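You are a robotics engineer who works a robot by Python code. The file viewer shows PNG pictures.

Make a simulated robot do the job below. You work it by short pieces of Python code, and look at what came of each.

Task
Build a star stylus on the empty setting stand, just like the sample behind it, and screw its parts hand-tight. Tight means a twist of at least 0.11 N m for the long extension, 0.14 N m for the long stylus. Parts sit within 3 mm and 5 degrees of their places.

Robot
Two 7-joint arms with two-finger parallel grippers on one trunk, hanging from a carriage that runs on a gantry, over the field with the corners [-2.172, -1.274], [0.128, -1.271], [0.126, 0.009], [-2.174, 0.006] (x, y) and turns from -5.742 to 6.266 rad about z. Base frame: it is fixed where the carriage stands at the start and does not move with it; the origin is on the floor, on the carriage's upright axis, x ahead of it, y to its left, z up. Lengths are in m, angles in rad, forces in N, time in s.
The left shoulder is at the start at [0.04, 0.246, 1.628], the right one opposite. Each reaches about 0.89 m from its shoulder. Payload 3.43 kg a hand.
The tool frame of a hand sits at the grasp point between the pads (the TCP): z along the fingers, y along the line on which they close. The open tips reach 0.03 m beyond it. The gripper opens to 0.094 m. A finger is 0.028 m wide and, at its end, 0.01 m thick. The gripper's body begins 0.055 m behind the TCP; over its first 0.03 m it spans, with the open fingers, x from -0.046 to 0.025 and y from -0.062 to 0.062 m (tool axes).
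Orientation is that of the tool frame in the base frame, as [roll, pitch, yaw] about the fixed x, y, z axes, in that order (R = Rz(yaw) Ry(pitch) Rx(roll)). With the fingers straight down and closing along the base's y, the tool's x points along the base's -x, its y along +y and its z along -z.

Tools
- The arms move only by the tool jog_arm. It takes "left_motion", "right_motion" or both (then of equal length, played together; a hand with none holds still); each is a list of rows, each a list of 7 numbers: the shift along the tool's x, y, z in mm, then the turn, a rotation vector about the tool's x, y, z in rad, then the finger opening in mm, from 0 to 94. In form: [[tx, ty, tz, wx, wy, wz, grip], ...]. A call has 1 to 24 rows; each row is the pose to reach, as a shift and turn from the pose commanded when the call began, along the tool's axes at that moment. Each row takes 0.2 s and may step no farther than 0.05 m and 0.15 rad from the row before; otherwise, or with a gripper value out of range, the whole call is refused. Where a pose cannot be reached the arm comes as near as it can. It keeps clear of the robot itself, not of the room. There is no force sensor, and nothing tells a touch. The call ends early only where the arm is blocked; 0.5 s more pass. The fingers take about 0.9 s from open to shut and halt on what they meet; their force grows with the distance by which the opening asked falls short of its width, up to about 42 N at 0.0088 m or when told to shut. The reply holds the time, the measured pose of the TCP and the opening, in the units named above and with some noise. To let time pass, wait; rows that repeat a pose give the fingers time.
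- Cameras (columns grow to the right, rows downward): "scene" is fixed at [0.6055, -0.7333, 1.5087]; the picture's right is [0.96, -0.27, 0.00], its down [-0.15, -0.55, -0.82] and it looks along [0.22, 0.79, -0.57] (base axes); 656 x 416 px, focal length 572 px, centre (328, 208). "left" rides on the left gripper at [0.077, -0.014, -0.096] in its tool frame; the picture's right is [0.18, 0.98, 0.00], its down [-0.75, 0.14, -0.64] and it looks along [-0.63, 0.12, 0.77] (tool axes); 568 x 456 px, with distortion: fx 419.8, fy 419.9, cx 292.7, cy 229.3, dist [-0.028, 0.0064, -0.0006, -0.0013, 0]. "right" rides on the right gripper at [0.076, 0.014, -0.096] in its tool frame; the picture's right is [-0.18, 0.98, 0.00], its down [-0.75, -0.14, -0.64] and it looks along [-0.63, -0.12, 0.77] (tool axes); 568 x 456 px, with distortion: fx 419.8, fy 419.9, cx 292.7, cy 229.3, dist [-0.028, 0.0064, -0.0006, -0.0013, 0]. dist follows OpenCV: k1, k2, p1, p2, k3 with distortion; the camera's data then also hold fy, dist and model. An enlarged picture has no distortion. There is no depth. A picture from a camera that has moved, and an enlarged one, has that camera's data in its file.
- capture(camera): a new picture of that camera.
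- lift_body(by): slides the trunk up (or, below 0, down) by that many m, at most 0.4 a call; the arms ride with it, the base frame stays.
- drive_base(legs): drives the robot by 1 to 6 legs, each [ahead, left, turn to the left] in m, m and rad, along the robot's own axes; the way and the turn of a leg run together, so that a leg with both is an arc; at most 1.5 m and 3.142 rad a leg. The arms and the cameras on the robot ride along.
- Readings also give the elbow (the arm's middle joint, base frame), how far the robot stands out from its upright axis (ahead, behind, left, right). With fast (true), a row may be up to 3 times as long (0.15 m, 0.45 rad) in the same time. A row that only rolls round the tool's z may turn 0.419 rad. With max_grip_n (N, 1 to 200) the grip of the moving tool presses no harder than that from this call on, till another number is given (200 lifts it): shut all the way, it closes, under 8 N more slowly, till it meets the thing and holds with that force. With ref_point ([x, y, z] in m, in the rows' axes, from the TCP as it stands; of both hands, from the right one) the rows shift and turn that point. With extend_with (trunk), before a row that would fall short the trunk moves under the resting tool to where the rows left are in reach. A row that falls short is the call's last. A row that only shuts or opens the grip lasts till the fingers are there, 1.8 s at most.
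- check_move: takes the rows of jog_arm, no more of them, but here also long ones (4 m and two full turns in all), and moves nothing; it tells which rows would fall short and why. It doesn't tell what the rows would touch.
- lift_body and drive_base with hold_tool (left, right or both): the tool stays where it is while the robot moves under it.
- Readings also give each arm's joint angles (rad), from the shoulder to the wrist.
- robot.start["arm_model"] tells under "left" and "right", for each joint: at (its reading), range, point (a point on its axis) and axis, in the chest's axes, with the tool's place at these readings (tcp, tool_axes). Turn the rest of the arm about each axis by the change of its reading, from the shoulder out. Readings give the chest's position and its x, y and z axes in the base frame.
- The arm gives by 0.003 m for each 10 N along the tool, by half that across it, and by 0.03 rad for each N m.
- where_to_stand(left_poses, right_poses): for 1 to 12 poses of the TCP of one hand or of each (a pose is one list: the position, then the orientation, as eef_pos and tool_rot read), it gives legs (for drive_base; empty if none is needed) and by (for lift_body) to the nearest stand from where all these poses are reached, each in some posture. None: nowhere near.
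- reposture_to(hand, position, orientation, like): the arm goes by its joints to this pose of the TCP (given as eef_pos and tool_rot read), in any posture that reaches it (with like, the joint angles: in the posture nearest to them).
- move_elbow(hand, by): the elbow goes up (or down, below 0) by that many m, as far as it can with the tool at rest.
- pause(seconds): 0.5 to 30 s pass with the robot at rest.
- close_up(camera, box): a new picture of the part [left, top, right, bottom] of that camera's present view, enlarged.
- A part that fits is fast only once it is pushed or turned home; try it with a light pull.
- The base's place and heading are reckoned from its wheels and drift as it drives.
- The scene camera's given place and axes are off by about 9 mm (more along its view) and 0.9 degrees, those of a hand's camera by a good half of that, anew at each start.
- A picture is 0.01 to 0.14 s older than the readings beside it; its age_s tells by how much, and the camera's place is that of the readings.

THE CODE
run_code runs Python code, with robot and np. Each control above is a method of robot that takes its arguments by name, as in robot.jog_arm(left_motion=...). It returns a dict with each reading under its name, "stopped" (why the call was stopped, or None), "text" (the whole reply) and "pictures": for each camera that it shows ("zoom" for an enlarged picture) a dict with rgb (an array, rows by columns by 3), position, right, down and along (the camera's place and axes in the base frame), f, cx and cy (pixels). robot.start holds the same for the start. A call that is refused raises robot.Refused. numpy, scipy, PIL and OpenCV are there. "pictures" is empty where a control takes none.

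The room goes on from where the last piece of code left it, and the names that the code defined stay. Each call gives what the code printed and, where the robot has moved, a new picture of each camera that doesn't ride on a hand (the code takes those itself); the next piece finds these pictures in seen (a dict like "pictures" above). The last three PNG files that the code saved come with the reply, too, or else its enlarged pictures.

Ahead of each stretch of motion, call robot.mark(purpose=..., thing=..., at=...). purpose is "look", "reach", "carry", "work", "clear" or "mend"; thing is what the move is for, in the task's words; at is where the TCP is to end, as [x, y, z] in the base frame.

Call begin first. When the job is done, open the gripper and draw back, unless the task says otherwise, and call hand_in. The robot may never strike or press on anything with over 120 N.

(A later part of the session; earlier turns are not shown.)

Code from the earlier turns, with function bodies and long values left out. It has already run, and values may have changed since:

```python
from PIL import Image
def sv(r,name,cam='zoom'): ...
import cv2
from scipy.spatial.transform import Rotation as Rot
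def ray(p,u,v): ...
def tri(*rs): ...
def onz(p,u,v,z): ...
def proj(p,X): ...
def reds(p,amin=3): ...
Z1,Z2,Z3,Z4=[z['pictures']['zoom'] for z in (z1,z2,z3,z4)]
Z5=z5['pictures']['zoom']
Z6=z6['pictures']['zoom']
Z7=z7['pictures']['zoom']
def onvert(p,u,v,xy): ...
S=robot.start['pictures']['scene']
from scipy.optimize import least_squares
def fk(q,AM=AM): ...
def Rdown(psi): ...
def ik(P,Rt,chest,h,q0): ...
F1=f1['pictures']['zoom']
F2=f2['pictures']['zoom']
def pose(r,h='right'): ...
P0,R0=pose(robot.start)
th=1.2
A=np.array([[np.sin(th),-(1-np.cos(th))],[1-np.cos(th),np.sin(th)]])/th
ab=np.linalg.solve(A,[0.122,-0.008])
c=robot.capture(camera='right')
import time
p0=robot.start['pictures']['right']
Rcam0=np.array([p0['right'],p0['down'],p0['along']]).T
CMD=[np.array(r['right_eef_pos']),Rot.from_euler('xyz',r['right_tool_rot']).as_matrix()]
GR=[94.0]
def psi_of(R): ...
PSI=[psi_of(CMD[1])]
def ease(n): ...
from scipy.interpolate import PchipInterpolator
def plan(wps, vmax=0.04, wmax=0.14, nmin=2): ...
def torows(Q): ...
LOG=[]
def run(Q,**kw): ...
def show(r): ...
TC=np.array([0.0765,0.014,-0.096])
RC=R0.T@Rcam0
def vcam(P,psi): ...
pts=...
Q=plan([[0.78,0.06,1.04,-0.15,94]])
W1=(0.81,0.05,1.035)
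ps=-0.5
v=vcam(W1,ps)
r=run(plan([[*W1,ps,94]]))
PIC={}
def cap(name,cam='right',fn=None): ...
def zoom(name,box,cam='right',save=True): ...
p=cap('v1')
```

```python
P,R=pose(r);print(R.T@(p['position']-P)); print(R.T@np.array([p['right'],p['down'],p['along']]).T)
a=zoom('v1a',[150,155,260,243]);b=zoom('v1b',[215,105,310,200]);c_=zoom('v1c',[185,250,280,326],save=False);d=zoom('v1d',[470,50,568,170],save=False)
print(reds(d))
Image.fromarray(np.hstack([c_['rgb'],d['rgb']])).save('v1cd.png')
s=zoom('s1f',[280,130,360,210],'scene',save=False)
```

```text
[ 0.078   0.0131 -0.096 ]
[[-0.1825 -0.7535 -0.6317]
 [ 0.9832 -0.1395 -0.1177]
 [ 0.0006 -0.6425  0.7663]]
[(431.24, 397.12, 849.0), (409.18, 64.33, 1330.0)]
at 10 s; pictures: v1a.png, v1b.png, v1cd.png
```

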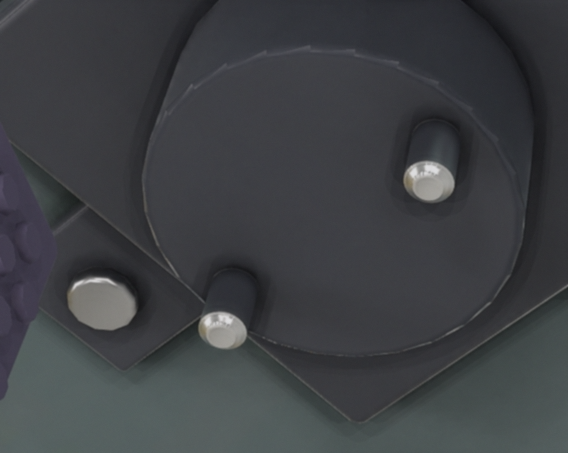

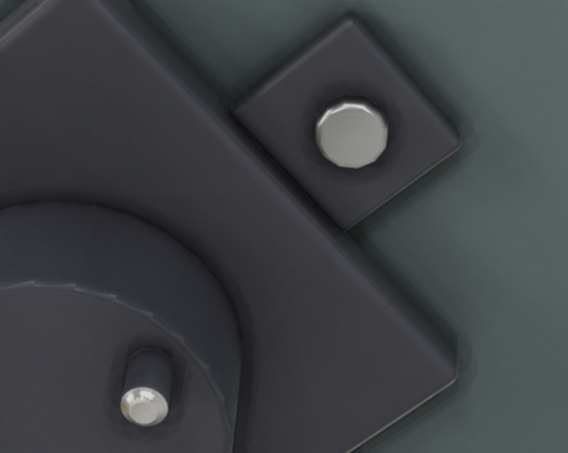

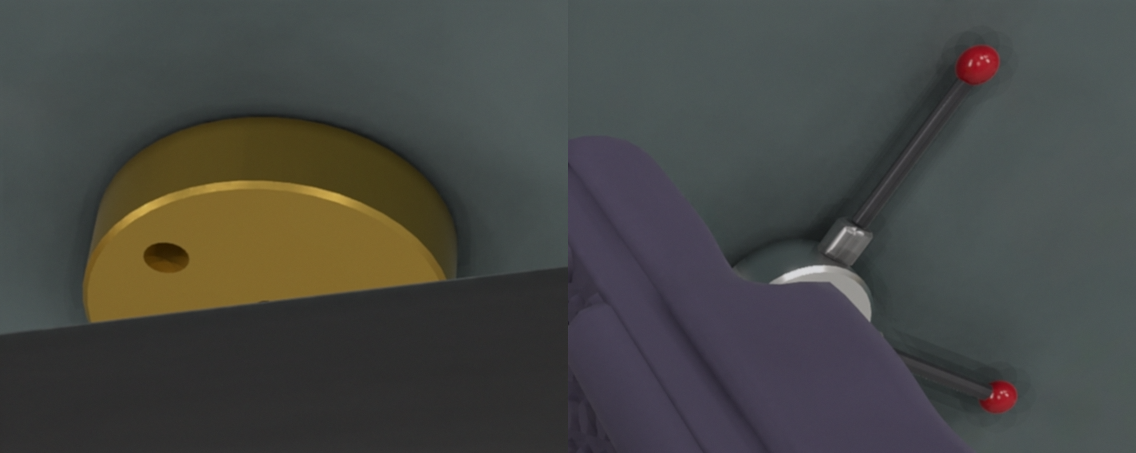

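```python
OBS=[] # (view, picture, point, u, v)
PIC.update(Z1=Z1,Z2=Z2,Z3=Z3,Z4=Z4,Z5=Z5,Z6=Z6,Z7=Z7)
OBS+=[('v1','v1a','pinP',428.5,188),('v1','v1a','pinM',222,335.5),('v1','v1a','boltM',102,302),('v1','v1b','boltP',352,136),('v1','v1b','pinP',143.5,411.5),
      ('v1','v1c','holeA',166,257),('v1','v1d','star3',409.2,64.3),('v1','v1d','star2',430,397.1)]
pts.update(pinP=(0.842,-0.025,0.919),pinM=(0.842,-0.061,0.919),boltP=(0.842,0.009,0.8865),boltM=(0.842,-0.096,0.8865))
print(tri(ray(PIC['v1a'],428.5,188),ray(Z2,164,110)),tri(ray(PIC['v1a'],222,335.5),ray(Z2,193,169)),tri(ray(PIC['v1c'],166,257),ray(Z2,449,302)))
print(tri(ray(PIC['v1d'],409.2,64.3),ray(Z4,432.25,174.69)),tri(ray(PIC['v1d'],430,397.1),ray(Z4,569.05,173.32)))
for P,ps in (((0.92,-0.07,1.01),-1.41),((0.91,-0.06,1.01),-1.41),((0.91,-0.07,1.02),-1.41),((0.90,-0.06,1.0),-1.3)):
    v=vcam(P,ps);print(P,ps,{k:np.round(proj(v,x)).tolist() for k,x in pts.items() if k in('plate','pinP','pinM','boltP','boltM','sty','ext','sample')})
s1=zoom('s1a',[322,235,392,302],'scene');s2=zoom('s1b',[395,262,465,312],'scene')
```

```text
(array([ 0.8428, -0.0225,  0.9178]), [0.23, 0.23]) (array([ 0.8426, -0.0589,  0.9175]), [0.33, 0.33]) (array([ 0.9194, -0.1254,  0.8907]), [0.86, 0.86])
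(array([0.9083, 0.1622, 0.8856]), [0.08, 0.08]) (array([0.9721, 0.146 , 0.8849]), [0.68, 0.68])
(0.92, -0.07, 1.01) -1.41 {'plate': [325.0, 168.0], 'sample': [635.0, 32.0], 'ext': [190.0, 442.0], 'sty': [180.0, 386.0], 'pinP': [94.0, -8.0], 'pinM': [120.0, 82.0], 'boltP': [95.0, -121.0], 'boltM': [156.0, 122.0]}
(0.91, -0.06, 1.01) -1.41 {'plate': [341.0, 182.0], 'sample': [647.0, 57.0], 'ext': [206.0, 448.0], 'sty': [198.0, 393.0], 'pinP': [126.0, 19.0], 'pinM': [147.0, 103.0], 'boltP': [127.0, -90.0], 'boltM': [177.0, 138.0]}
(0.91, -0.07, 1.02) -1.41 {'plate': [340.0, 159.0], 'sample': [644.0, 25.0], 'ext': [206.0, 428.0], 'sty': [198.0, 372.0], 'pinP': [126.0, -14.0], 'pinM': [148.0, 74.0], 'boltP': [127.0, -122.0], 'boltM': [178.0, 114.0]}
(0.9, -0.06, 1.0) -1.3 {'plate': [347.0, 196.0], 'sample': [665.0, 106.0], 'ext': [179.0, 459.0], 'sty': [177.0, 402.0], 'pinP': [150.0, 7.0], 'pinM': [161.0, 98.0], 'boltP': [161.0, -110.0], 'boltM': [183.0, 135.0]}
at 10 s; pictures: s1a.png, s1b.png
```

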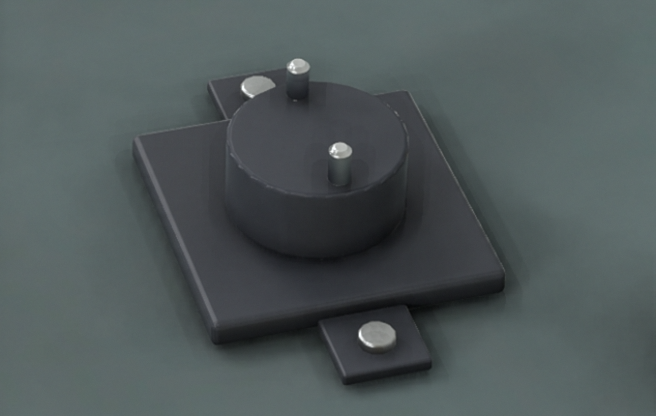

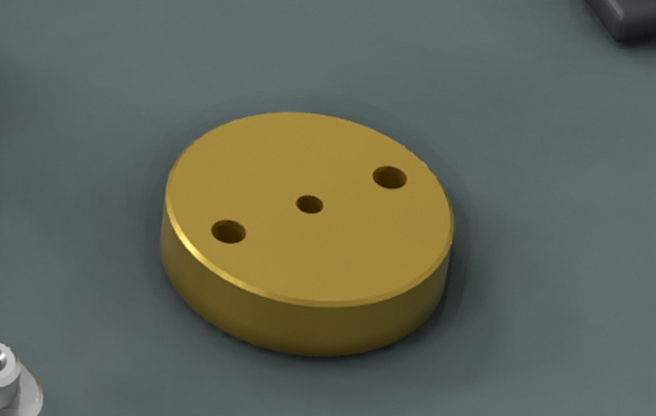

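```python
OBS+=[('scene','s1a','pinP',297.5,63.5),('scene','s1a','pinM',340,148),('scene','s1a','boltM',377.5,335),('scene','s1a','boltP',258,86.5),
      ('scene','s1b','holeA',228.5,231.5),('scene','s1b','holeC',309.5,204),('scene','s1b','holeB',389.5,177.5),
      ('scene','Z4','star0',441.41,253.59),('scene','Z4','star1',583.65,252.72),('scene','Z4','star2',569.05,173.32),('scene','Z4','star3',432.25,174.69)]
r=run(plan([[0.905,-0.058,1.005,-1.38,80]]))
p=cap('v2');print(p['position'],CMD[1].T@(p['position']-CMD[0]))
P,R=pose(r);print(R.T@(p['position']-P))
def zat(name,X,half=48,cam='right',ref=None,save=True):
    ref=ref if ref is not None else robot.capture(camera=cam)['pictures'][cam]
    u,v=proj(ref,X);H,W=ref['rgb'].shape[:2];hv=half*H/W
    u=np.clip(u,half,W-half);v=np.clip(v,hv,H-hv)
    return zoom(name,[u-half,v-hv,u+half,v+hv],cam,save)
zat('v2a',(0.937,-0.122,0.891),62,ref=p);zoom('v2b',[70,5,250,165])
```

```text
t 12.0 P [ 0.9066 -0.059   1.0046] err mm [ 1.6 -1.  -0.4] rot err [-0.0017 -0.0019 -0.0006] grip 0.08 
 q [0.176, 0.449, 1.058, 1.215, 0.431, -1.7, 1.044] chest [0.12, -0.0079, 1.4685] stopped None
[0.9054 0.0207 1.1013] [ 0.0772  0.0153 -0.0963]
[ 0.0783  0.014  -0.0968]
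at 12 s; pictures: scene, v2.png, v2a.png, v2b.png
```

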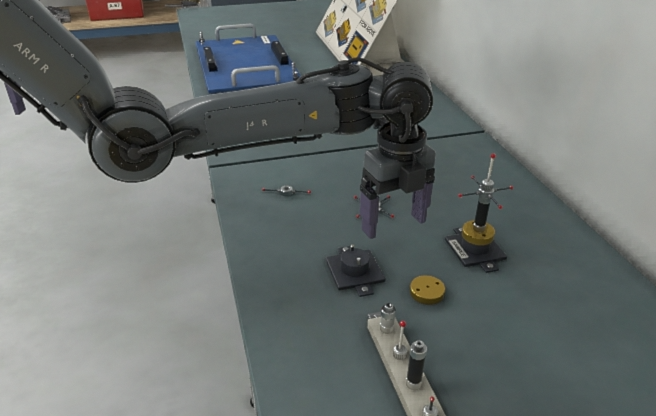

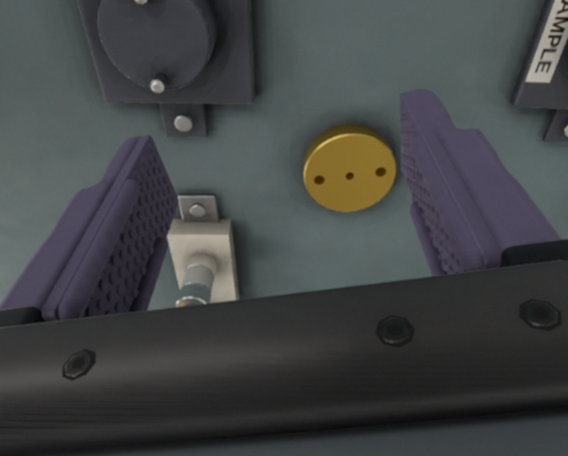

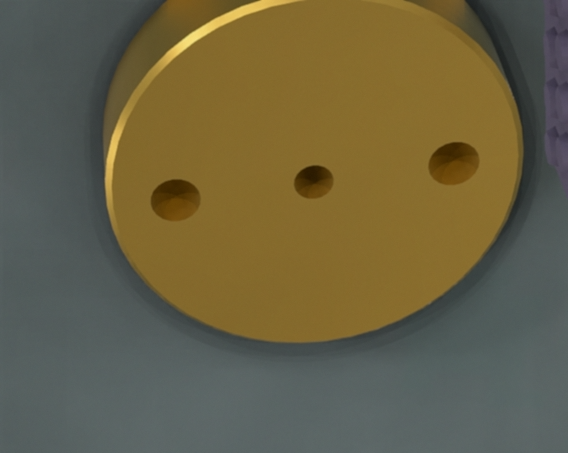

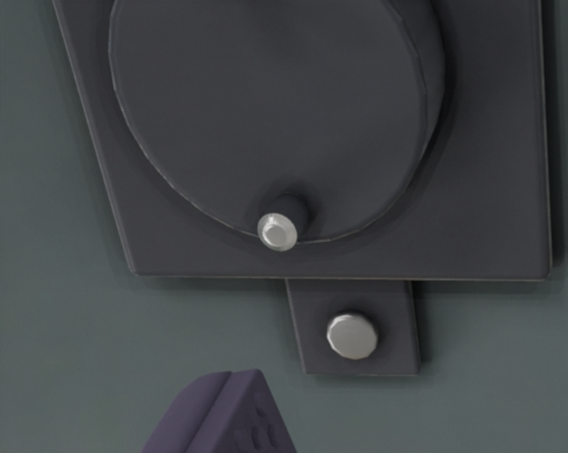

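```python
a=zoom('v2f1',[110,125,220,225],save=False);b=zoom('v2f2',[360,78,480,188],save=False)
Image.fromarray(np.hstack([a['rgb'],b['rgb']])).save('ff.png')
a=zoom('v2c',[150,180,250,260],save=False);b=zoom('v2d',[100,0,195,76],save=False)
Image.fromarray(np.hstack([a['rgb'],b['rgb']])).save('gg.png')
a=zoom('s2a',[350,295,420,345],'scene',save=False);b=zoom('s2b',[345,180,445,245],'scene',save=False)
Image.fromarray(np.hstack([a['rgb'],b['rgb']])).save('hh.png')
```

```text
at 12 s; pictures: ff.png, gg.png, hh.png
```

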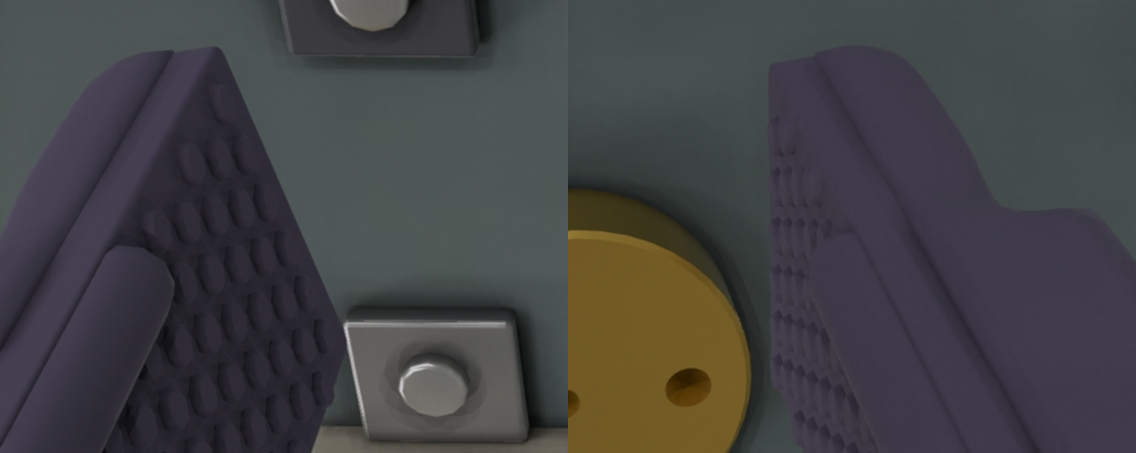

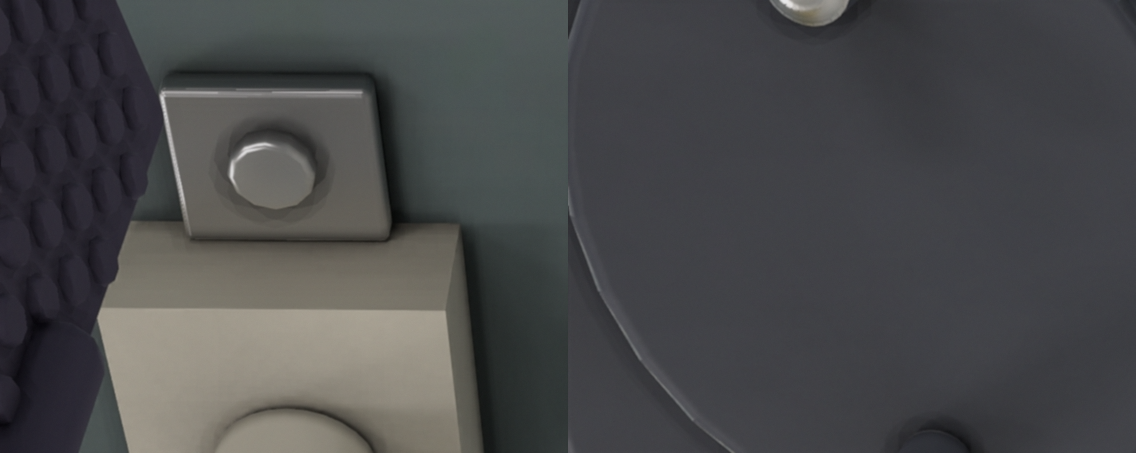

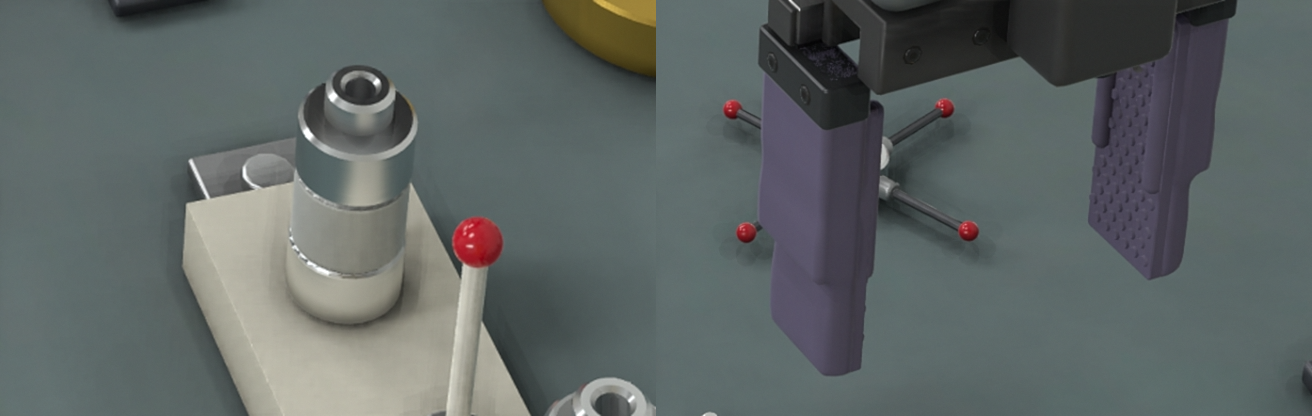

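```python
OBS+=[('v2','v2a','holeA',175.5,200),('v2','v2a','holeC',313.5,182),('v2','v2a','holeB',454,163),('v2','v2b','pinM',275.5,235),('v2','v2b','boltM',351.5,337.5),
      ('v2','v2c','rbolt',271.5,177),('v2','v2c','rcornL',100,309),('v2','v2c','rcornR',446,310),('scene','s2a','rbolt',268,170),('scene','s2a','rcornL',186.5,203)]
OBS=[o for o in OBS if o[2]!='rcornR']
PIC['F1']=F1;PIC['F2']=F2
# finger corners: (picture, sign x, sign y, opening, u, v)
FOBS=[('F1',1,-1,.0939,289,62),('F1',-1,-1,.0939,386,272),('F2',1,1,.0939,163,67),('F2',-1,1,.0939,156,312),
      ('v2f1',1,-1,.080,220,47),('v2f1',-1,-1,.080,348,345),('v2f2',1,1,.080,770-568,65),('v2f2',-1,1,.080,772-568,385)]
SFOBS=[('v2','s2b',1,1,.080,1088-656,222),('v2','s2b',-1,1,.080,1148-656,279)]
ca,sa=np.cos(0.1847),np.sin(0.1847);c4,s4=np.cos(np.radians(40)),np.sin(np.radians(40))
RC=np.array([[-sa,ca,0],[-c4*ca,-c4*sa,-s4],[-s4*ca,-s4*sa,c4]]).T
TC=np.array([0.0765,0.0143,-0.0963])
def camR(p):
    U,_,V=np.linalg.svd(np.array([p['right'],p['down'],p['along']]).T);return U@V
def toolof(p):
    R=camR(p)@RC.T;return p['position']-R@TC,R
VIEW={'v1':PIC['v1'],'v2':PIC['v2']}
CAL={}
def pix(p,c): return np.array([p['cx']+p['f']*c[0]/c[2],p['cy']+p['f']*c[1]/c[2]])
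def bundle(verbose=True,extra=None):
    names=sorted({o[2] for o in OBS});views=list(VIEW)
    X0=[]
    for n in names:
        if n in CAL.get('X',{}): X0.append(CAL['X'][n]);continue
        rs=[ray(PIC[o[1]],o[3],o[4]) for o in OBS if o[2]==n]
        X0.append(tri(*rs)[0] if len({o[0] for o in OBS if o[2]==n})>1 else rs[0][0]+rs[0][1]*(0.887-rs[0][0][2])/rs[0][1][2])
    X0=np.array(X0)
    def unpack(x):
        tm=TC+x[0:3];Rm=RC@Rot.from_rotvec(x[3:6]).as_matrix()
        ts=S['position']+x[6:9];Rs=camR(S)@Rot.from_rotvec(x[9:12]).as_matrix()
        fp=x[12:14];T={}
        for i,v in enumerate(views):
            P,R=toolof(VIEW[v]);d=x[14+6*i:20+6*i];T[v]=(P+d[:3],Rot.from_rotvec(d[3:]).as_matrix()@R)
        X=dict(zip(names,X0+x[14+6*len(views):].reshape(-1,3)))
        return tm,Rm,ts,Rs,fp,T,X
    def f(x,det=False):
        tm,Rm,ts,Rs,fp,T,X=unpack(x);res=[];D=[]
        for v,pn,n,u,w in OBS:
            p=PIC[pn]
            if v=='scene': c=Rs.T@(X[n]-ts)
            else: P,R=T[v];c=Rm.T@(R.T@(X[n]-P)-tm)
            e=pix(p,c)-[u,w];res+=list(e/1.0);D.append((v,n,np.round(e,1)))
        fc=lambda sx,sy,g:np.array([sx*(0.0135+fp[0]),sy*(g/2+fp[1]),0.0297])
        for pn,sx,sy,g,u,w in FOBS:
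            e=pix(PIC[pn],Rm.T@(fc(sx,sy,g)-tm))-[u,w];res+=list(e/3);D.append((pn,sx,sy,np.round(e,1)))
        for v,pn,sx,sy,g,u,w in SFOBS:
            P,R=T[v];e=pix(PIC[pn],Rs.T@(P+R@fc(sx,sy,g)-ts))-[u,w];res+=list(e/2.5);D.append((pn,sx,sy,np.round(e,1)))
        res+=list(x[0:3]/0.004)+list(x[3:6]/0.007)+list(x[6:9]/0.008)+list(x[9:12]/0.012)+list(fp/0.0007)
        for i in range(len(views)): d=x[14+6*i:20+6*i];res+=list(d[:3]/0.0005)+list(d[3:]/0.001)
        for g in (('pinP','pinM'),('boltP','boltM','rbolt'),('holeA','holeB','holeC'),('star0','star1','star2','star3')):
            g=[n for n in g if n in X]
            res+=[(X[n][2]-X[g[0]][2])/0.0001 for n in g[1:]]
        if extra: res+=list(extra(X))
        res+=list(x[14+6*len(views):]/0.1)
        return D if det else np.array(res)
    s=least_squares(f,np.zeros(14+6*len(views)+3*len(names)),x_scale=0.001)
    tm,Rm,ts,Rs,fp,T,X=unpack(s.x);CAL.update(tm=tm,Rm=Rm,ts=ts,Rs=Rs,T=T,X=X,fp=fp)
    sd=np.sqrt(np.diag(np.linalg.inv(s.jac.T@s.jac)))
    print('cost',s.cost,'mount',s.x[:6],'sd',sd[:6],'\nscene',s.x[6:12],'fp',fp)
    for i,v in enumerate(views): print(v,s.x[14+6*i:20+6*i])
    for i,n in enumerate(names): print(n,X[n],np.round(sd[14+6*len(views)+3*i:][:3]*1000,1))
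    if verbose:
        for d in f(s.x,True): print(d)
bundle()
```

```text
cost 18.769501806088947 mount [-0.0062  0.0022 -0.0002 -0.0019  0.0094 -0.0083] sd [0.0006 0.0005 0.0009 0.0032 0.0029 0.0019] 
scene [ 0.0128  0.008  -0.0011 -0.003  -0.0034 -0.0031] fp [0.0004 0.0008]
v1 [ 0.0001  0.0001  0.0003 -0.0001 -0.0003  0.0004]
v2 [-0.0001 -0.0002 -0.0003  0.0003 -0.0001 -0.0004]
boltM [ 0.8507 -0.0913  0.8856] [0.6 0.6 0.8]
boltP [0.8502 0.0127 0.8857] [0.5 0.5 0.8]
holeA [ 0.9276 -0.1227  0.8927] [0.6 0.7 0.8]
holeB [ 0.9632 -0.1166  0.8927] [0.7 0.7 0.8]
holeC [ 0.9454 -0.1197  0.8927] [0.7 0.7 0.8]
pinM [ 0.8506 -0.0572  0.9199] [0.5 0.5 0.7]
pinP [ 0.8504 -0.0214  0.92  ] [0.5 0.5 0.7]
rbolt [ 0.851  -0.1525  0.8858] [0.6 0.8 0.8]
rcornL [ 0.8312 -0.1647  0.8951] [0.6 0.9 0.8]
star0 [0.8996 0.1007 0.8857] [0.9 1.3 1.2]
star1 [0.9626 0.0844 0.8857] [1.  1.2 1.2]
star2 [0.9783 0.1478 0.8857] [1.1 1.  1.2]
star3 [0.9151 0.1635 0.8857] [0.8 1.  1.2]
('v1', 'pinP', array([-0.2, -0.7]))
('v1', 'pinM', array([ 0.1, -0.2]))
('v1', 'boltM', array([-0.3,  1.1]))
('v1', 'boltP', array([-0. , -0.3]))
('v1', 'pinP', array([0.1, 0.3]))
('v1', 'holeA', array([ 0.3, -0.2]))
('v1', 'star3', array([ 0. , -0.2]))
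('v1', 'star2', array([0.2, 0.4]))
('scene', 'pinP', array([0.8, 0.1]))
('scene', 'pinM', array([-0.1, -0.7]))
('scene', 'boltM', array([-1. , -1.4]))
('scene', 'boltP', array([0.5, 0.2]))
('scene', 'holeA', array([-0.2,  0.4]))
('scene', 'holeC', array([-0.1,  0.2]))
('scene', 'holeB', array([ 0.1, -0.5]))
('scene', 'star0', array([-0.,  0.]))
('scene', 'star1', array([-0.,  0.]))
('scene', 'star2', array([-0.9,  0.3]))
('scene', 'star3', array([0.4, 0.4]))
('v2', 'holeA', array([0.1, 0.2]))
('v2', 'holeC', array([ 0.1, -0.1]))
('v2', 'holeB', array([-0.1,  0.2]))
('v2', 'pinM', array([0.1, 0.4]))
('v2', 'boltM', array([-0.1, -0. ]))
('v2', 'rbolt', array([ 0.4, -0.5]))
('v2', 'rcornL', array([-0.5, -0.2]))
('scene', 'rbolt', array([-0.5,  1. ]))
('scene', 'rcornL', array([0.8, 0.1]))
('F1', 1, -1, array([-1.1, -1.6]))
('F1', -1, -1, array([1.6, 1.5]))
('F2', 1, 1, array([-0.3,  1.4]))
('F2', -1, 1, array([-0.2,  1.9]))
('v2f1', 1, -1, array([-0.8, -0.9]))
('v2f1', -1, -1, array([1.6, 3.3]))
('v2f2', 1, 1, array([-0.3,  2.5]))
('v2f2', -1, 1, array([ 0.2, -7.8]))
('s2b', 1, 1, array([-1.4, -1.4]))
('s2b', -1, 1, array([0.4, 0.4]))
at 12 s; pictures: none, as the robot has not moved
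```

```python
def vt(p,name=None):
    P,R=toolof(p);print('virtual tcp',P,'- cmd mm',np.round((P-CMD[0])*1000,2),'rot',np.round(Rot.from_matrix(R@CMD[1].T).as_rotvec(),4));return P,R
vt(PIC['v2'])
pc=CAL['X']['holeC'].copy()
r=run(plan([[pc[0]-0.001,pc[1]+0.0005,0.950,-1.4015,76],[pc[0]-0.001,pc[1]+0.0005,0.9132,-1.4015,76]],vmax=0.025))
p=cap('v3');vt(p)
a=zoom('v3a',[190,120,400,280])
```

```text
virtual tcp [ 0.906  -0.0573  1.0051] - cmd mm [1.04 0.74 0.11] rot [-0.0014 -0.0023 -0.0006]
t 13.7 P [ 0.9451 -0.1178  0.913 ] err mm [ 0.7  1.4 -0.2] rot err [-0.0001  0.0006  0.0069] grip 0.0758 
 q [0.286, 0.67, 1.248, 0.574, 0.279, -1.279, 1.012] chest [0.1201, -0.0079, 1.4685] stopped None
virtual tcp [ 0.944  -0.119   0.9142] - cmd mm [-0.43  0.15  0.96] rot [-0.0008 -0.0019  0.0063]
at 14 s; pictures: scene, v3.png, v3a.png
```

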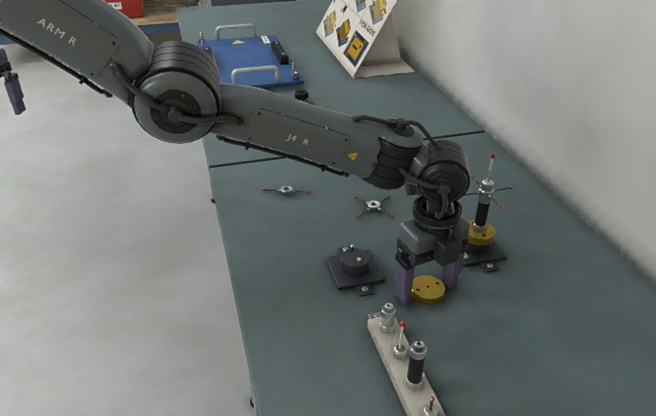

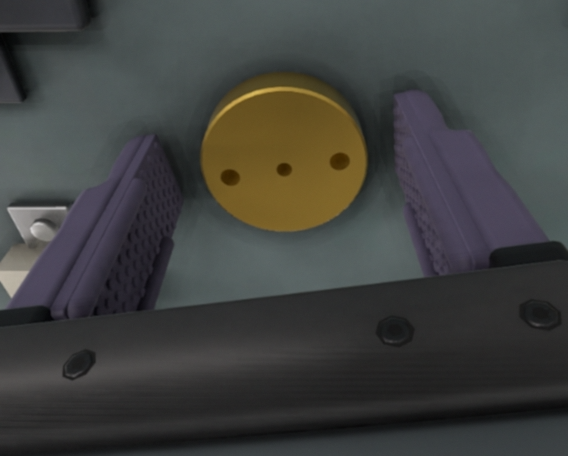

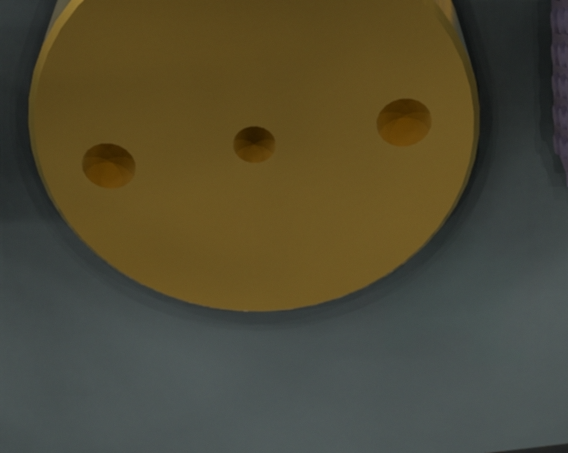

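```python
b=zoom('v3b',[0,190,100,270],save=False);Image.fromarray(b['rgb']).save('v3b.png')
OBS+=[('v3','v3a','holeA',108.5,165.5),('v3','v3a','holeC',254,144),('v3','v3a','holeB',403.7,122)]
VIEW['v3']=PIC['v3']
bundle(False)
def tray(p,u,v):
    c=np.array([(u-p['cx'])/p['f'],(v-p['cy'])/p['f'],1.]);d=CAL['Rm']@c;return CAL['tm'],d/np.linalg.norm(d)
def tonz(p,u,v,z):
    o,d=tray(p,u,v);return o+d*(z-o[2])/d[2]
P,R=CAL['T']['v3']
for n in('holeA','holeC','holeB'): print(n,R.T@(CAL['X'][n]-P))
zpl=(R.T@(CAL['X']['holeC']-P))[2]
print('dia',tonz(PIC['v3a'],29,115,zpl+0.001),tonz(PIC['v3a'],479,125,zpl+0.001),tonz(PIC['v3a'],82,165.5,zpl),tonz(PIC['v3a'],135,165.5,zpl))
robot.mark(purpose='reach',thing='adapter plate (gold disc)',at=[float(x) for x in CMD[0]])
def grip(g,n=1,**kw):
    return run(np.array([[*CMD[0],PSI[0],g]]*n),**kw)
r=grip(0,max_grip_n=25)
p=cap('v4');vt(p);a=zoom('v4a',[190,80,400,240])
```

```text
cost 19.47376053663023 mount [-0.0059  0.0022  0.     -0.0039  0.0096 -0.0078] sd [0.0005 0.0004 0.0008 0.0027 0.0024 0.0018] 
scene [ 0.0123  0.0078 -0.0012 -0.0026 -0.003  -0.0041] fp [0.0004 0.0008]
v1 [ 0.0001  0.      0.0004 -0.0002 -0.0003  0.0003]
v2 [-0.     -0.0002 -0.0001  0.0002 -0.0002 -0.0004]
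v3 [-0.0001  0.0002 -0.0003  0.      0.      0.    ]
boltM [ 0.8508 -0.0915  0.8859] [0.4 0.5 0.7]
boltP [0.8504 0.0125 0.886 ] [0.4 0.4 0.7]
holeA [ 0.9277 -0.123   0.8931] [0.4 0.5 0.6]
holeB [ 0.9634 -0.1168  0.8931] [0.4 0.5 0.7]
holeC [ 0.9455 -0.1199  0.8931] [0.4 0.5 0.7]
pinM [ 0.8507 -0.0574  0.9202] [0.4 0.4 0.6]
pinP [ 0.8505 -0.0215  0.9202] [0.4 0.4 0.6]
rbolt [ 0.8511 -0.1527  0.8861] [0.5 0.6 0.7]
rcornL [ 0.8314 -0.165   0.8954] [0.5 0.6 0.7]
star0 [0.8996 0.1002 0.8862] [0.8 1.2 1.1]
star1 [0.9626 0.0841 0.8862] [0.9 1.2 1.1]
star2 [0.9783 0.1475 0.8862] [0.9 0.8 1.1]
star3 [0.9151 0.1631 0.8862] [0.8 0.9 1.1]
holeA [-0.0012 -0.0167  0.0207]
holeC [-0.0013  0.0014  0.0208]
holeB [-0.0014  0.0195  0.0208]
dia [ 0.0067 -0.0245  0.0218] [-0.004   0.0284  0.0218] [-0.0007 -0.0199  0.0208] [-0.0018 -0.0135  0.0208]
t 15.3 P [ 0.944  -0.1197  0.9144] err mm [-0.4 -0.5  1.2] rot err [-0.0003  0.0016 -0.0011] grip 0.0534 
 q [0.286, 0.67, 1.25, 0.576, 0.283, -1.281, 1.012] chest [0.1201, -0.0079, 1.4685] stopped None
virtual tcp [ 0.943  -0.1194  0.9141] - cmd mm [-1.42 -0.25  0.93] rot [0.0022 0.0006 0.0005]
at 15 s; pictures: scene, v3b.png, v4.png, v4a.png
```

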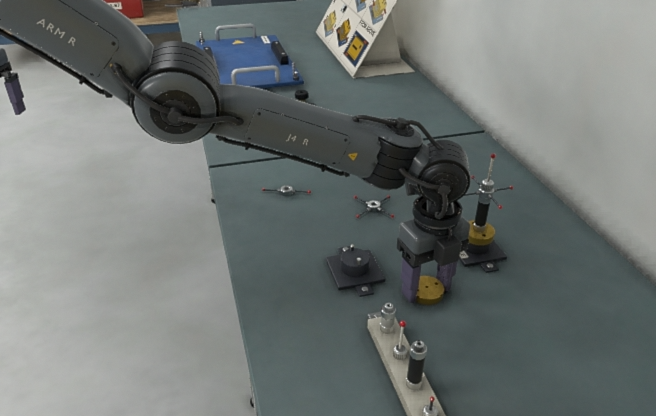

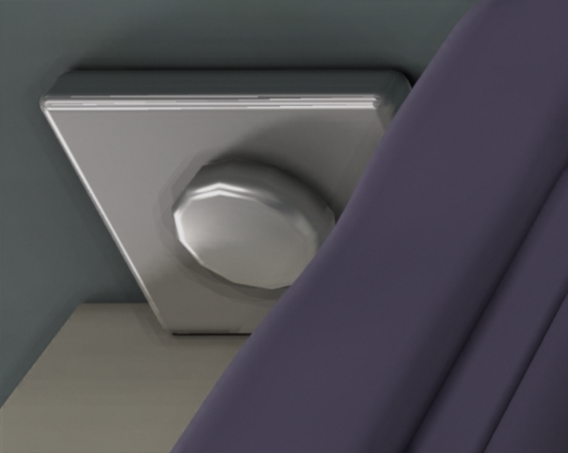

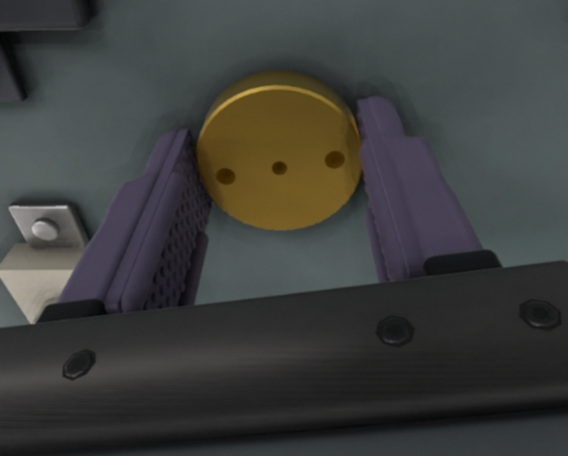

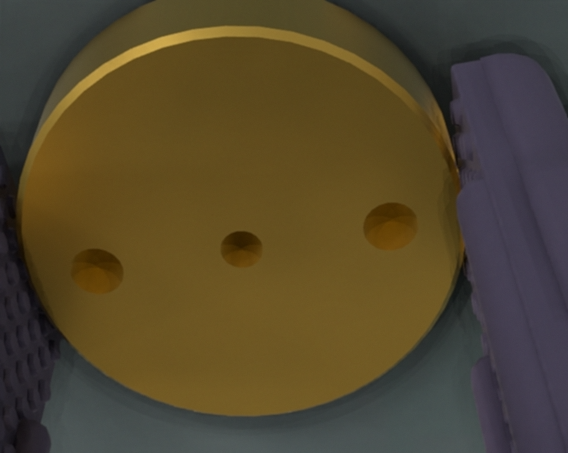

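```python
h=[tonz(PIC['v4a'],*uv,zpl) for uv in ((97,271),(241.5,249),(390,226))];print(h)
robot.mark(purpose='carry',thing='adapter plate (gold disc)',at=[0.8496,-0.0395,0.943])
x,y=CMD[0][:2]
r=run(plan([[x-0.003,y+0.003,0.945,-1.38,0],[0.90,-0.08,0.975,-0.7,0],[0.8496,-0.0395,0.962,0.005,0]],vmax=0.025))
p=cap('v5');vt(p);a=zoom('v5a',[190,80,400,240],save=False)
s=zoom('s5a',[318,222,398,302],'scene')
```

```text
[array([-0.0006, -0.018 ,  0.0208]), array([-0.0006, -0.    ,  0.0208]), array([-0.0005,  0.018 ,  0.0208])]
t 19.1 P [ 0.8502 -0.0394  0.9621] err mm [0.6 0.1 0.1] rot err [ 0.0026  0.001  -0.0014] grip 0.0534 
 q [0.119, 0.255, 1.194, 1.379, -0.194, -1.662, 0.185] chest [0.12, -0.0079, 1.4685] stopped None
virtual tcp [ 0.8491 -0.0399  0.9625] - cmd mm [-0.54 -0.36  0.53] rot [ 0.0003  0.0008 -0.0022]
at 19 s; pictures: scene, v5.png, s5a.png
```

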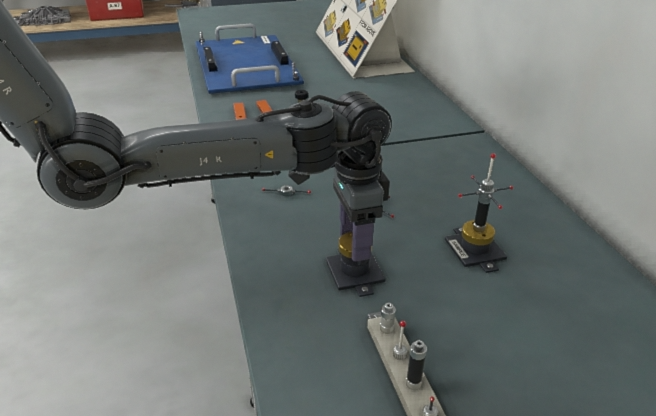

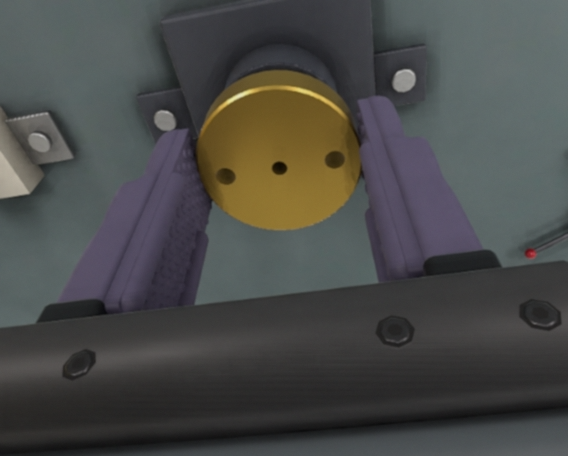

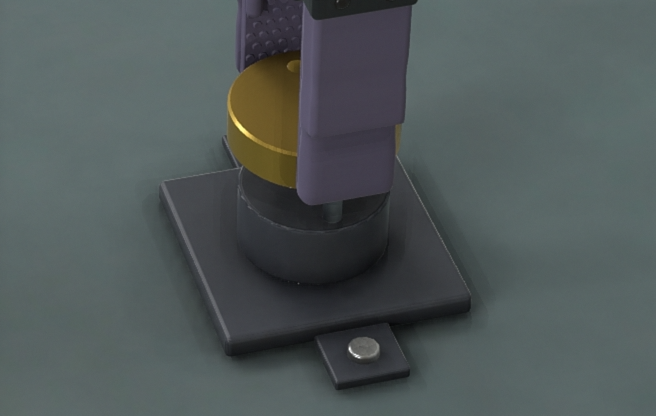

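```python
a=zoom('v5b',[118,82,213,158],save=False);b=zoom('v5c',[356,42,451,118],save=False);c_=zoom('v5d',[0,104,95,180],save=False);d=zoom('v5e',[473,215,568,291],save=False)
Image.fromarray(np.vstack([np.hstack([a['rgb'],b['rgb']]),np.hstack([c_['rgb'],d['rgb']])])).save('gg.png')
print(reds(d))
def blob(p,u,v,thr=None,dark=False,rad=90):
    g=cv2.GaussianBlur(p['rgb'].astype(np.float32).mean(2),(0,0),1.0)
    yy,xx=np.mgrid[:g.shape[0],:g.shape[1]];win=(xx-u)**2+(yy-v)**2<rad**2
    if thr is None: thr=cv2.threshold(g[win].astype(np.uint8)[None],0,255,cv2.THRESH_OTSU)[0]
    m=(((g<thr) if dark else (g>thr))&win).astype(np.uint8)
    cs,_=cv2.findContours(m,cv2.RETR_EXTERNAL,cv2.CHAIN_APPROX_NONE)
    c=max(cs,key=lambda c:cv2.pointPolygonTest(c,(float(u),float(v)),True))
    h=cv2.convexHull(c);M=cv2.moments(h);return round(M['m10']/M['m00'],1),round(M['m01']/M['m00'],1),cv2.fitEllipse(c)[1]
print(blob(a,284,226),blob(b,284,226))
Image.fromarray(PIC['v5a']['rgb']).save('v5a.png')
```

```text
[(342.42, 230.18, 2932.5)]
(282.6, 230.5, (110.21745300292969, 135.10594177246094)) (286.5, 229.9, (121.53041076660156, 143.0648651123047))
at 19 s; pictures: gg.png, v5a.png
```

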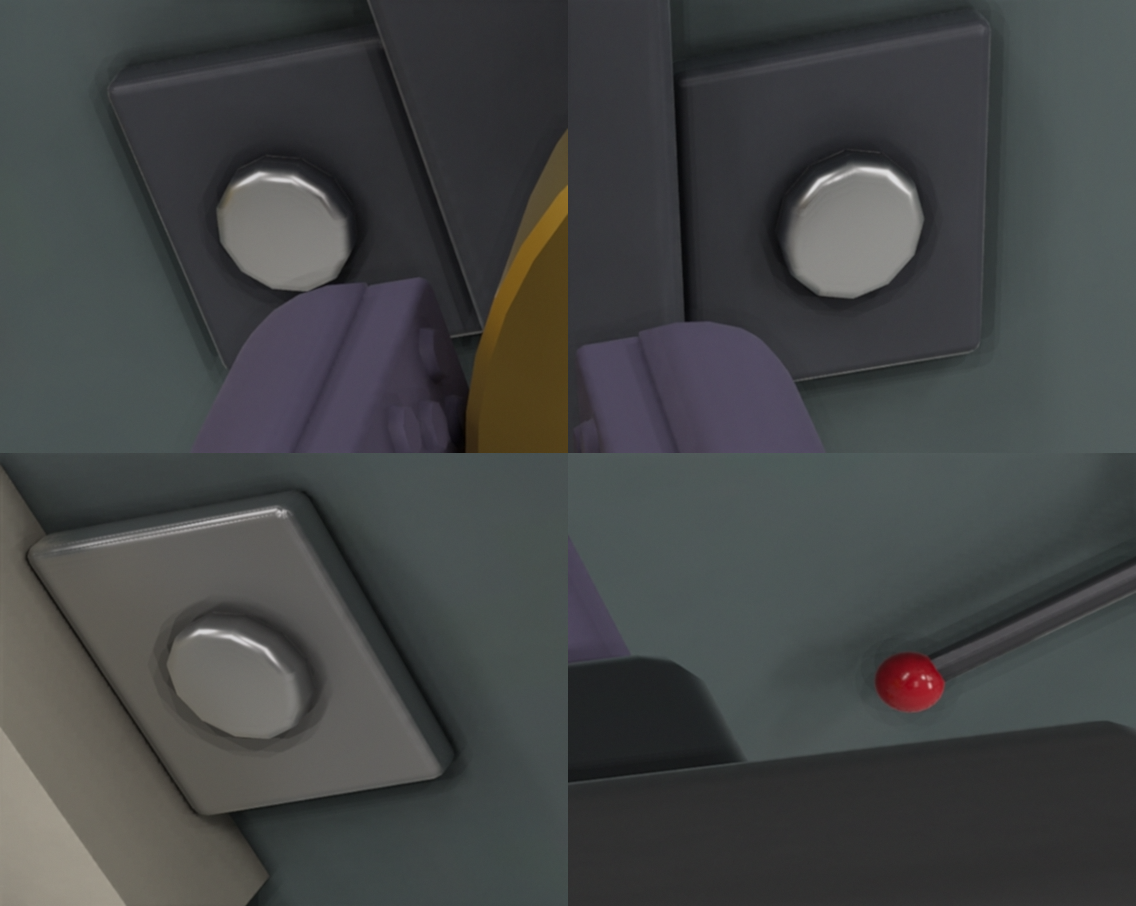

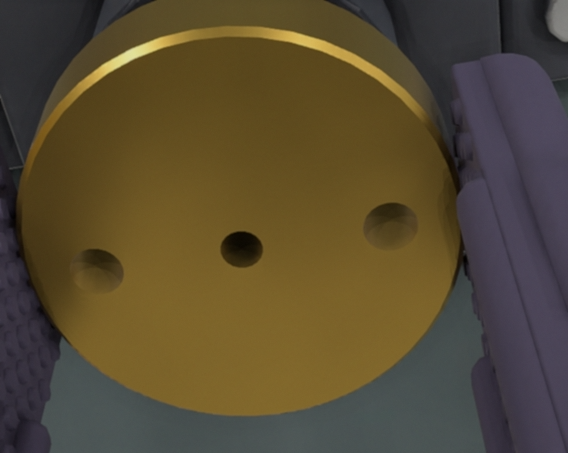

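```python
OBS+=[('v5','v5b','boltM',283,232),('v5','v5c','boltP',285.5,231.5),('v5','v5d','rbolt',233,683-453),('v5','v5e','star0',342.4,230.2)]
VIEW['v5']=PIC['v5']
bundle(False)
P,R=CAL['T']['v3'];zpl=(R.T@(CAL['X']['holeC']-P))[2]
P,R=CAL['T']['v5'];print(P-CMD[0])
h=[P+R@tonz(PIC['v5a'],*uv,zpl) for uv in ((97,271),(241.5,249),(390,226))]
print(zpl,(h[0]-CAL['X']['pinM'])*1000,(h[2]-CAL['X']['pinP'])*1000)
def wray(view,pn,u,v):
    p=PIC[pn]
    if view=='scene':
        c=np.array([(u-p['cx'])/p['f'],(v-p['cy'])/p['f'],1.]);d=CAL['Rs']@c;return CAL['ts'],d/np.linalg.norm(d)
    P,R=CAL['T'][view];o,d=tray(p,u,v);return P+R@o,R@d
def rz(rr,z): o,d=rr;return o+d*(z-o[2])/d[2]
def rv(rr,xy):
    o,d=rr;t=((np.array(xy)[:2]-o[:2])@d[:2])/(d[:2]@d[:2]);return o+t*d
print('pin base',rv(wray('v1','v1a',434,142),CAL['X']['pinP']),rv(wray('scene','s1a',340,178),CAL['X']['pinM']))
print('far hole by scene',rz(wray('scene','s5a',301,66),h[2][2]),h[2])
```

```text
cost 4857.7605318437045 mount [-0.0102  0.0046 -0.0013  0.0229 -0.0087 -0.0196] sd [0.0004 0.0004 0.0007 0.0022 0.0021 0.0017] 
scene [ 0.0204 -0.0433 -0.0432  0.0649 -0.0273  0.0057] fp [0.0002 0.0007]
v1 [ 0.0024 -0.0013  0.0033  0.0093 -0.0052 -0.0099]
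v2 [ 0.0002 -0.002   0.0011 -0.0021 -0.001   0.002 ]
v3 [-0.0018  0.001  -0.0004  0.0001  0.0003  0.0002]
v5 [-0.0008  0.0024 -0.0038 -0.0117  0.0026  0.0083]
boltM [ 0.8485 -0.0916  0.885 ] [0.4 0.4 0.6]
boltP [0.8471 0.012  0.885 ] [0.4 0.4 0.6]
holeA [ 0.9259 -0.1239  0.8909] [0.4 0.4 0.5]
holeB [ 0.9622 -0.1171  0.891 ] [0.4 0.4 0.5]
holeC [ 0.9442 -0.1204  0.891 ] [0.4 0.4 0.5]
pinM [ 0.8495 -0.058   0.9215] [0.3 0.4 0.6]
pinP [ 0.8495 -0.0217  0.9217] [0.3 0.3 0.6]
rbolt [ 0.8495 -0.1539  0.8845] [0.4 0.5 0.6]
rcornL [ 0.829  -0.1682  0.8916] [0.5 0.6 0.6]
star0 [0.9141 0.0587 0.9209] [0.6 0.6 0.7]
star1 [0.9456 0.0514 0.9209] [0.7 1.1 0.7]
star2 [0.9514 0.1379 0.9201] [0.7 0.7 0.7]
star3 [0.8963 0.1528 0.9205] [0.6 0.7 0.7]
[-0.0014  0.0021 -0.0032]
0.02275413600741229 [ 1.0063  2.0484 14.7536] [ 0.2731  2.2874 14.081 ]
pin base [ 0.8491 -0.0219  0.9121] [ 0.8492 -0.0579  0.9109]
far hole by scene [ 0.853  -0.0095  0.9358] [ 0.8498 -0.0194  0.9358]
at 19 s; pictures: none, as the robot has not moved
```

```python
OBS=[o for o in OBS if o[1]!='v5e'];CAL.pop('X')
bundle(False)
print('ball',rz(wray('v5','v5e',342.4,230.2),0.886))
```

```text
cost 22.91490386594458 mount [-0.006   0.0022  0.0005 -0.0053  0.0095 -0.0083] sd [0.0004 0.0004 0.0007 0.0023 0.0022 0.0017] 
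scene [ 0.012   0.0077 -0.0021 -0.002  -0.0026 -0.005 ] fp [0.0004 0.0007]
v1 [-0.     -0.0002  0.0005 -0.0001 -0.0002 -0.0001]
v2 [ 0.     -0.0004 -0.      0.0001 -0.0001 -0.0007]
v3 [-0.0001 -0.0001 -0.0001 -0.      0.      0.    ]
v5 [ 0.0001  0.0007 -0.0004  0.     -0.      0.0008]
boltM [ 0.8509 -0.092   0.8859] [0.4 0.4 0.6]
boltP [0.8505 0.0121 0.886 ] [0.4 0.4 0.6]
holeA [ 0.9277 -0.1233  0.8932] [0.4 0.4 0.5]
holeB [ 0.9633 -0.1171  0.8932] [0.4 0.4 0.5]
holeC [ 0.9455 -0.1202  0.8932] [0.4 0.4 0.5]
pinM [ 0.8508 -0.0578  0.9201] [0.4 0.4 0.6]
pinP [ 0.8506 -0.0219  0.9202] [0.4 0.3 0.6]
rbolt [ 0.8511 -0.1532  0.8861] [0.4 0.5 0.6]
rcornL [ 0.8314 -0.1654  0.8954] [0.5 0.6 0.6]
star0 [0.8996 0.0997 0.8864] [0.8 1.2 0.9]
star1 [0.9626 0.0836 0.8864] [0.9 1.1 0.9]
star2 [0.9781 0.1469 0.8864] [0.9 0.7 0.9]
star3 [0.915  0.1625 0.8864] [0.7 0.8 0.9]
ball [0.9636 0.0841 0.886 ]
at 19 s; pictures: none, as the robot has not moved
```

```python
OBS+=[('v5','v5e','star1',342.4,230.2)]
bundle(False)
P,R=CAL['T']['v3'];zpl=(R.T@(CAL['X']['holeC']-P))[2]
P,R=CAL['T']['v5'];print(P-CMD[0])
h=[P+R@tonz(PIC['v5a'],*uv,zpl) for uv in ((97,271),(241.5,249),(390,226))]
print(zpl,(h[0]-CAL['X']['pinM'])*1000,(h[2]-CAL['X']['pinP'])*1000)
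print('pin base',rv(wray('v1','v1a',434,142),CAL['X']['pinP']),rv(wray('scene','s1a',340,178),CAL['X']['pinM']))
print('far hole by scene',rz(wray('scene','s5a',301,66),h[2][2]),h[2])
def wproj(view,pn,X):
    p=PIC[pn]
    if view=='scene': return pix(p,CAL['Rs'].T@(np.array(X)-CAL['ts']))
    P,R=CAL['T'][view];return pix(p,CAL['Rm'].T@(R.T@(np.array(X)-P)-CAL['tm']))
def overlay(view,pn,circles,fn,sc=2):
    im=cv2.resize(PIC[pn]['rgb'],None,fx=sc,fy=sc,interpolation=cv2.INTER_CUBIC).copy()
    for C,rad in circles:
        for a in np.linspace(0,2*np.pi,60,endpoint=False):
            u,v=wproj(view,pn,np.array(C)+rad*np.array([np.cos(a),np.sin(a),0]))
            cv2.circle(im,(int(round((u+.5)*sc-.5)),int(round((v+.5)*sc-.5))),1,(0,255,0),-1)
    Image.fromarray(im).save(fn)
SC=(CAL['X']['pinM']+CAL['X']['pinP'])/2
overlay('scene','s5a',[(h[1]-[0,0,0.001],0.027),(h[1]-[0,0,0.012],0.027),([*SC[:2],0.909],0.024),(h[2],0.00325)],'o.png')
```

```text
cost 23.16614845581224 mount [-0.006   0.0022  0.0004 -0.0048  0.0093 -0.0084] sd [0.0004 0.0004 0.0007 0.0022 0.0022 0.0017] 
scene [ 0.0118  0.0073 -0.0026 -0.0013 -0.0025 -0.0051] fp [0.0004 0.0007]
v1 [-0.     -0.0002  0.0005 -0.     -0.0003 -0.0002]
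v2 [ 0.     -0.0004  0.      0.     -0.0001 -0.0007]
v3 [-0.0001 -0.0001 -0.0001 -0.      0.      0.    ]
v5 [ 0.0001  0.0007 -0.0004 -0.0001  0.0001  0.0008]
boltM [ 0.8509 -0.092   0.8859] [0.4 0.4 0.6]
boltP [0.8505 0.0121 0.886 ] [0.4 0.4 0.6]
holeA [ 0.9277 -0.1233  0.8932] [0.4 0.4 0.5]
holeB [ 0.9633 -0.1171  0.8932] [0.4 0.4 0.5]
holeC [ 0.9455 -0.1202  0.8932] [0.4 0.4 0.5]
pinM [ 0.8508 -0.0578  0.9201] [0.4 0.4 0.6]
pinP [ 0.8506 -0.0219  0.9202] [0.4 0.3 0.6]
rbolt [ 0.851  -0.1532  0.8861] [0.4 0.5 0.6]
rcornL [ 0.8314 -0.1655  0.8954] [0.5 0.6 0.6]
star0 [0.8995 0.0995 0.8866] [0.8 1.1 0.9]
star1 [0.9627 0.0836 0.8866] [0.8 0.7 0.9]
star2 [0.9779 0.1468 0.8866] [0.9 0.7 0.9]
star3 [0.9149 0.1625 0.8866] [0.7 0.8 0.9]
[-0.0004  0.0003  0.0001]
0.020879057982633308 [-0.8908  0.6468 21.0979] [-0.9702  0.7384 21.0821]
pin base [ 0.8504 -0.0221  0.9106] [ 0.8511 -0.0579  0.9098]
far hole by scene [ 0.8512 -0.0211  0.9412] [ 0.8496 -0.0212  0.9412]
at 19 s; pictures: o.png
```

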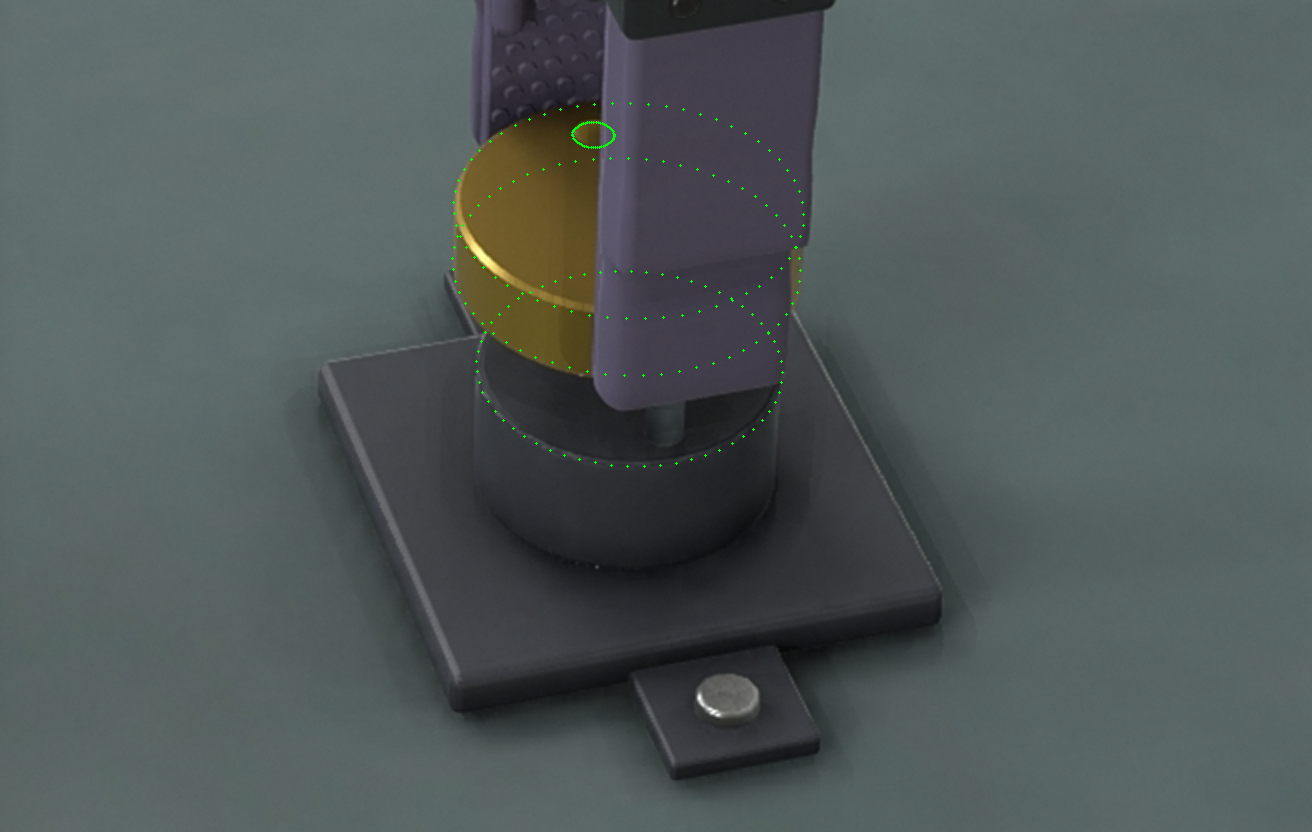

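```python
x,y=CMD[0][0]+0.0007,CMD[0][1]-0.0006
Q=np.array([[x,y,z,0.005,0] for z in (0.958,0.9545,0.952,0.949,0.946,0.9435,0.942)])
r=run(Q)
p=cap('v6');vt(p);a=zoom('v6a',[190,80,400,240],save=False)
print([tonz(a,*blob(a,*uv,dark=True,rad=36)[:2],zpl) for uv in ((97,271),(241.5,249),(390,226))])
s=zoom('s6a',[318,222,398,302],'scene')
```

```text
t 20.6 P [ 0.851  -0.0399  0.9441] err mm [0.7 0.2 2.1] rot err [ 0.0006  0.001  -0.0034] grip 0.0534 
 q [0.113, 0.262, 1.187, 1.325, -0.187, -1.609, 0.188] chest [0.1201, -0.0079, 1.4686] stopped None
virtual tcp [ 0.8496 -0.0395  0.9457] - cmd mm [-0.72  0.59  3.66] rot [ 0.0007  0.0004 -0.0033]
[array([-0.0002, -0.0188,  0.0209]), array([-0.0006, -0.    ,  0.0209]), array([-0.0004,  0.018 ,  0.0209])]
at 21 s; pictures: scene, v6.png, s6a.png
```

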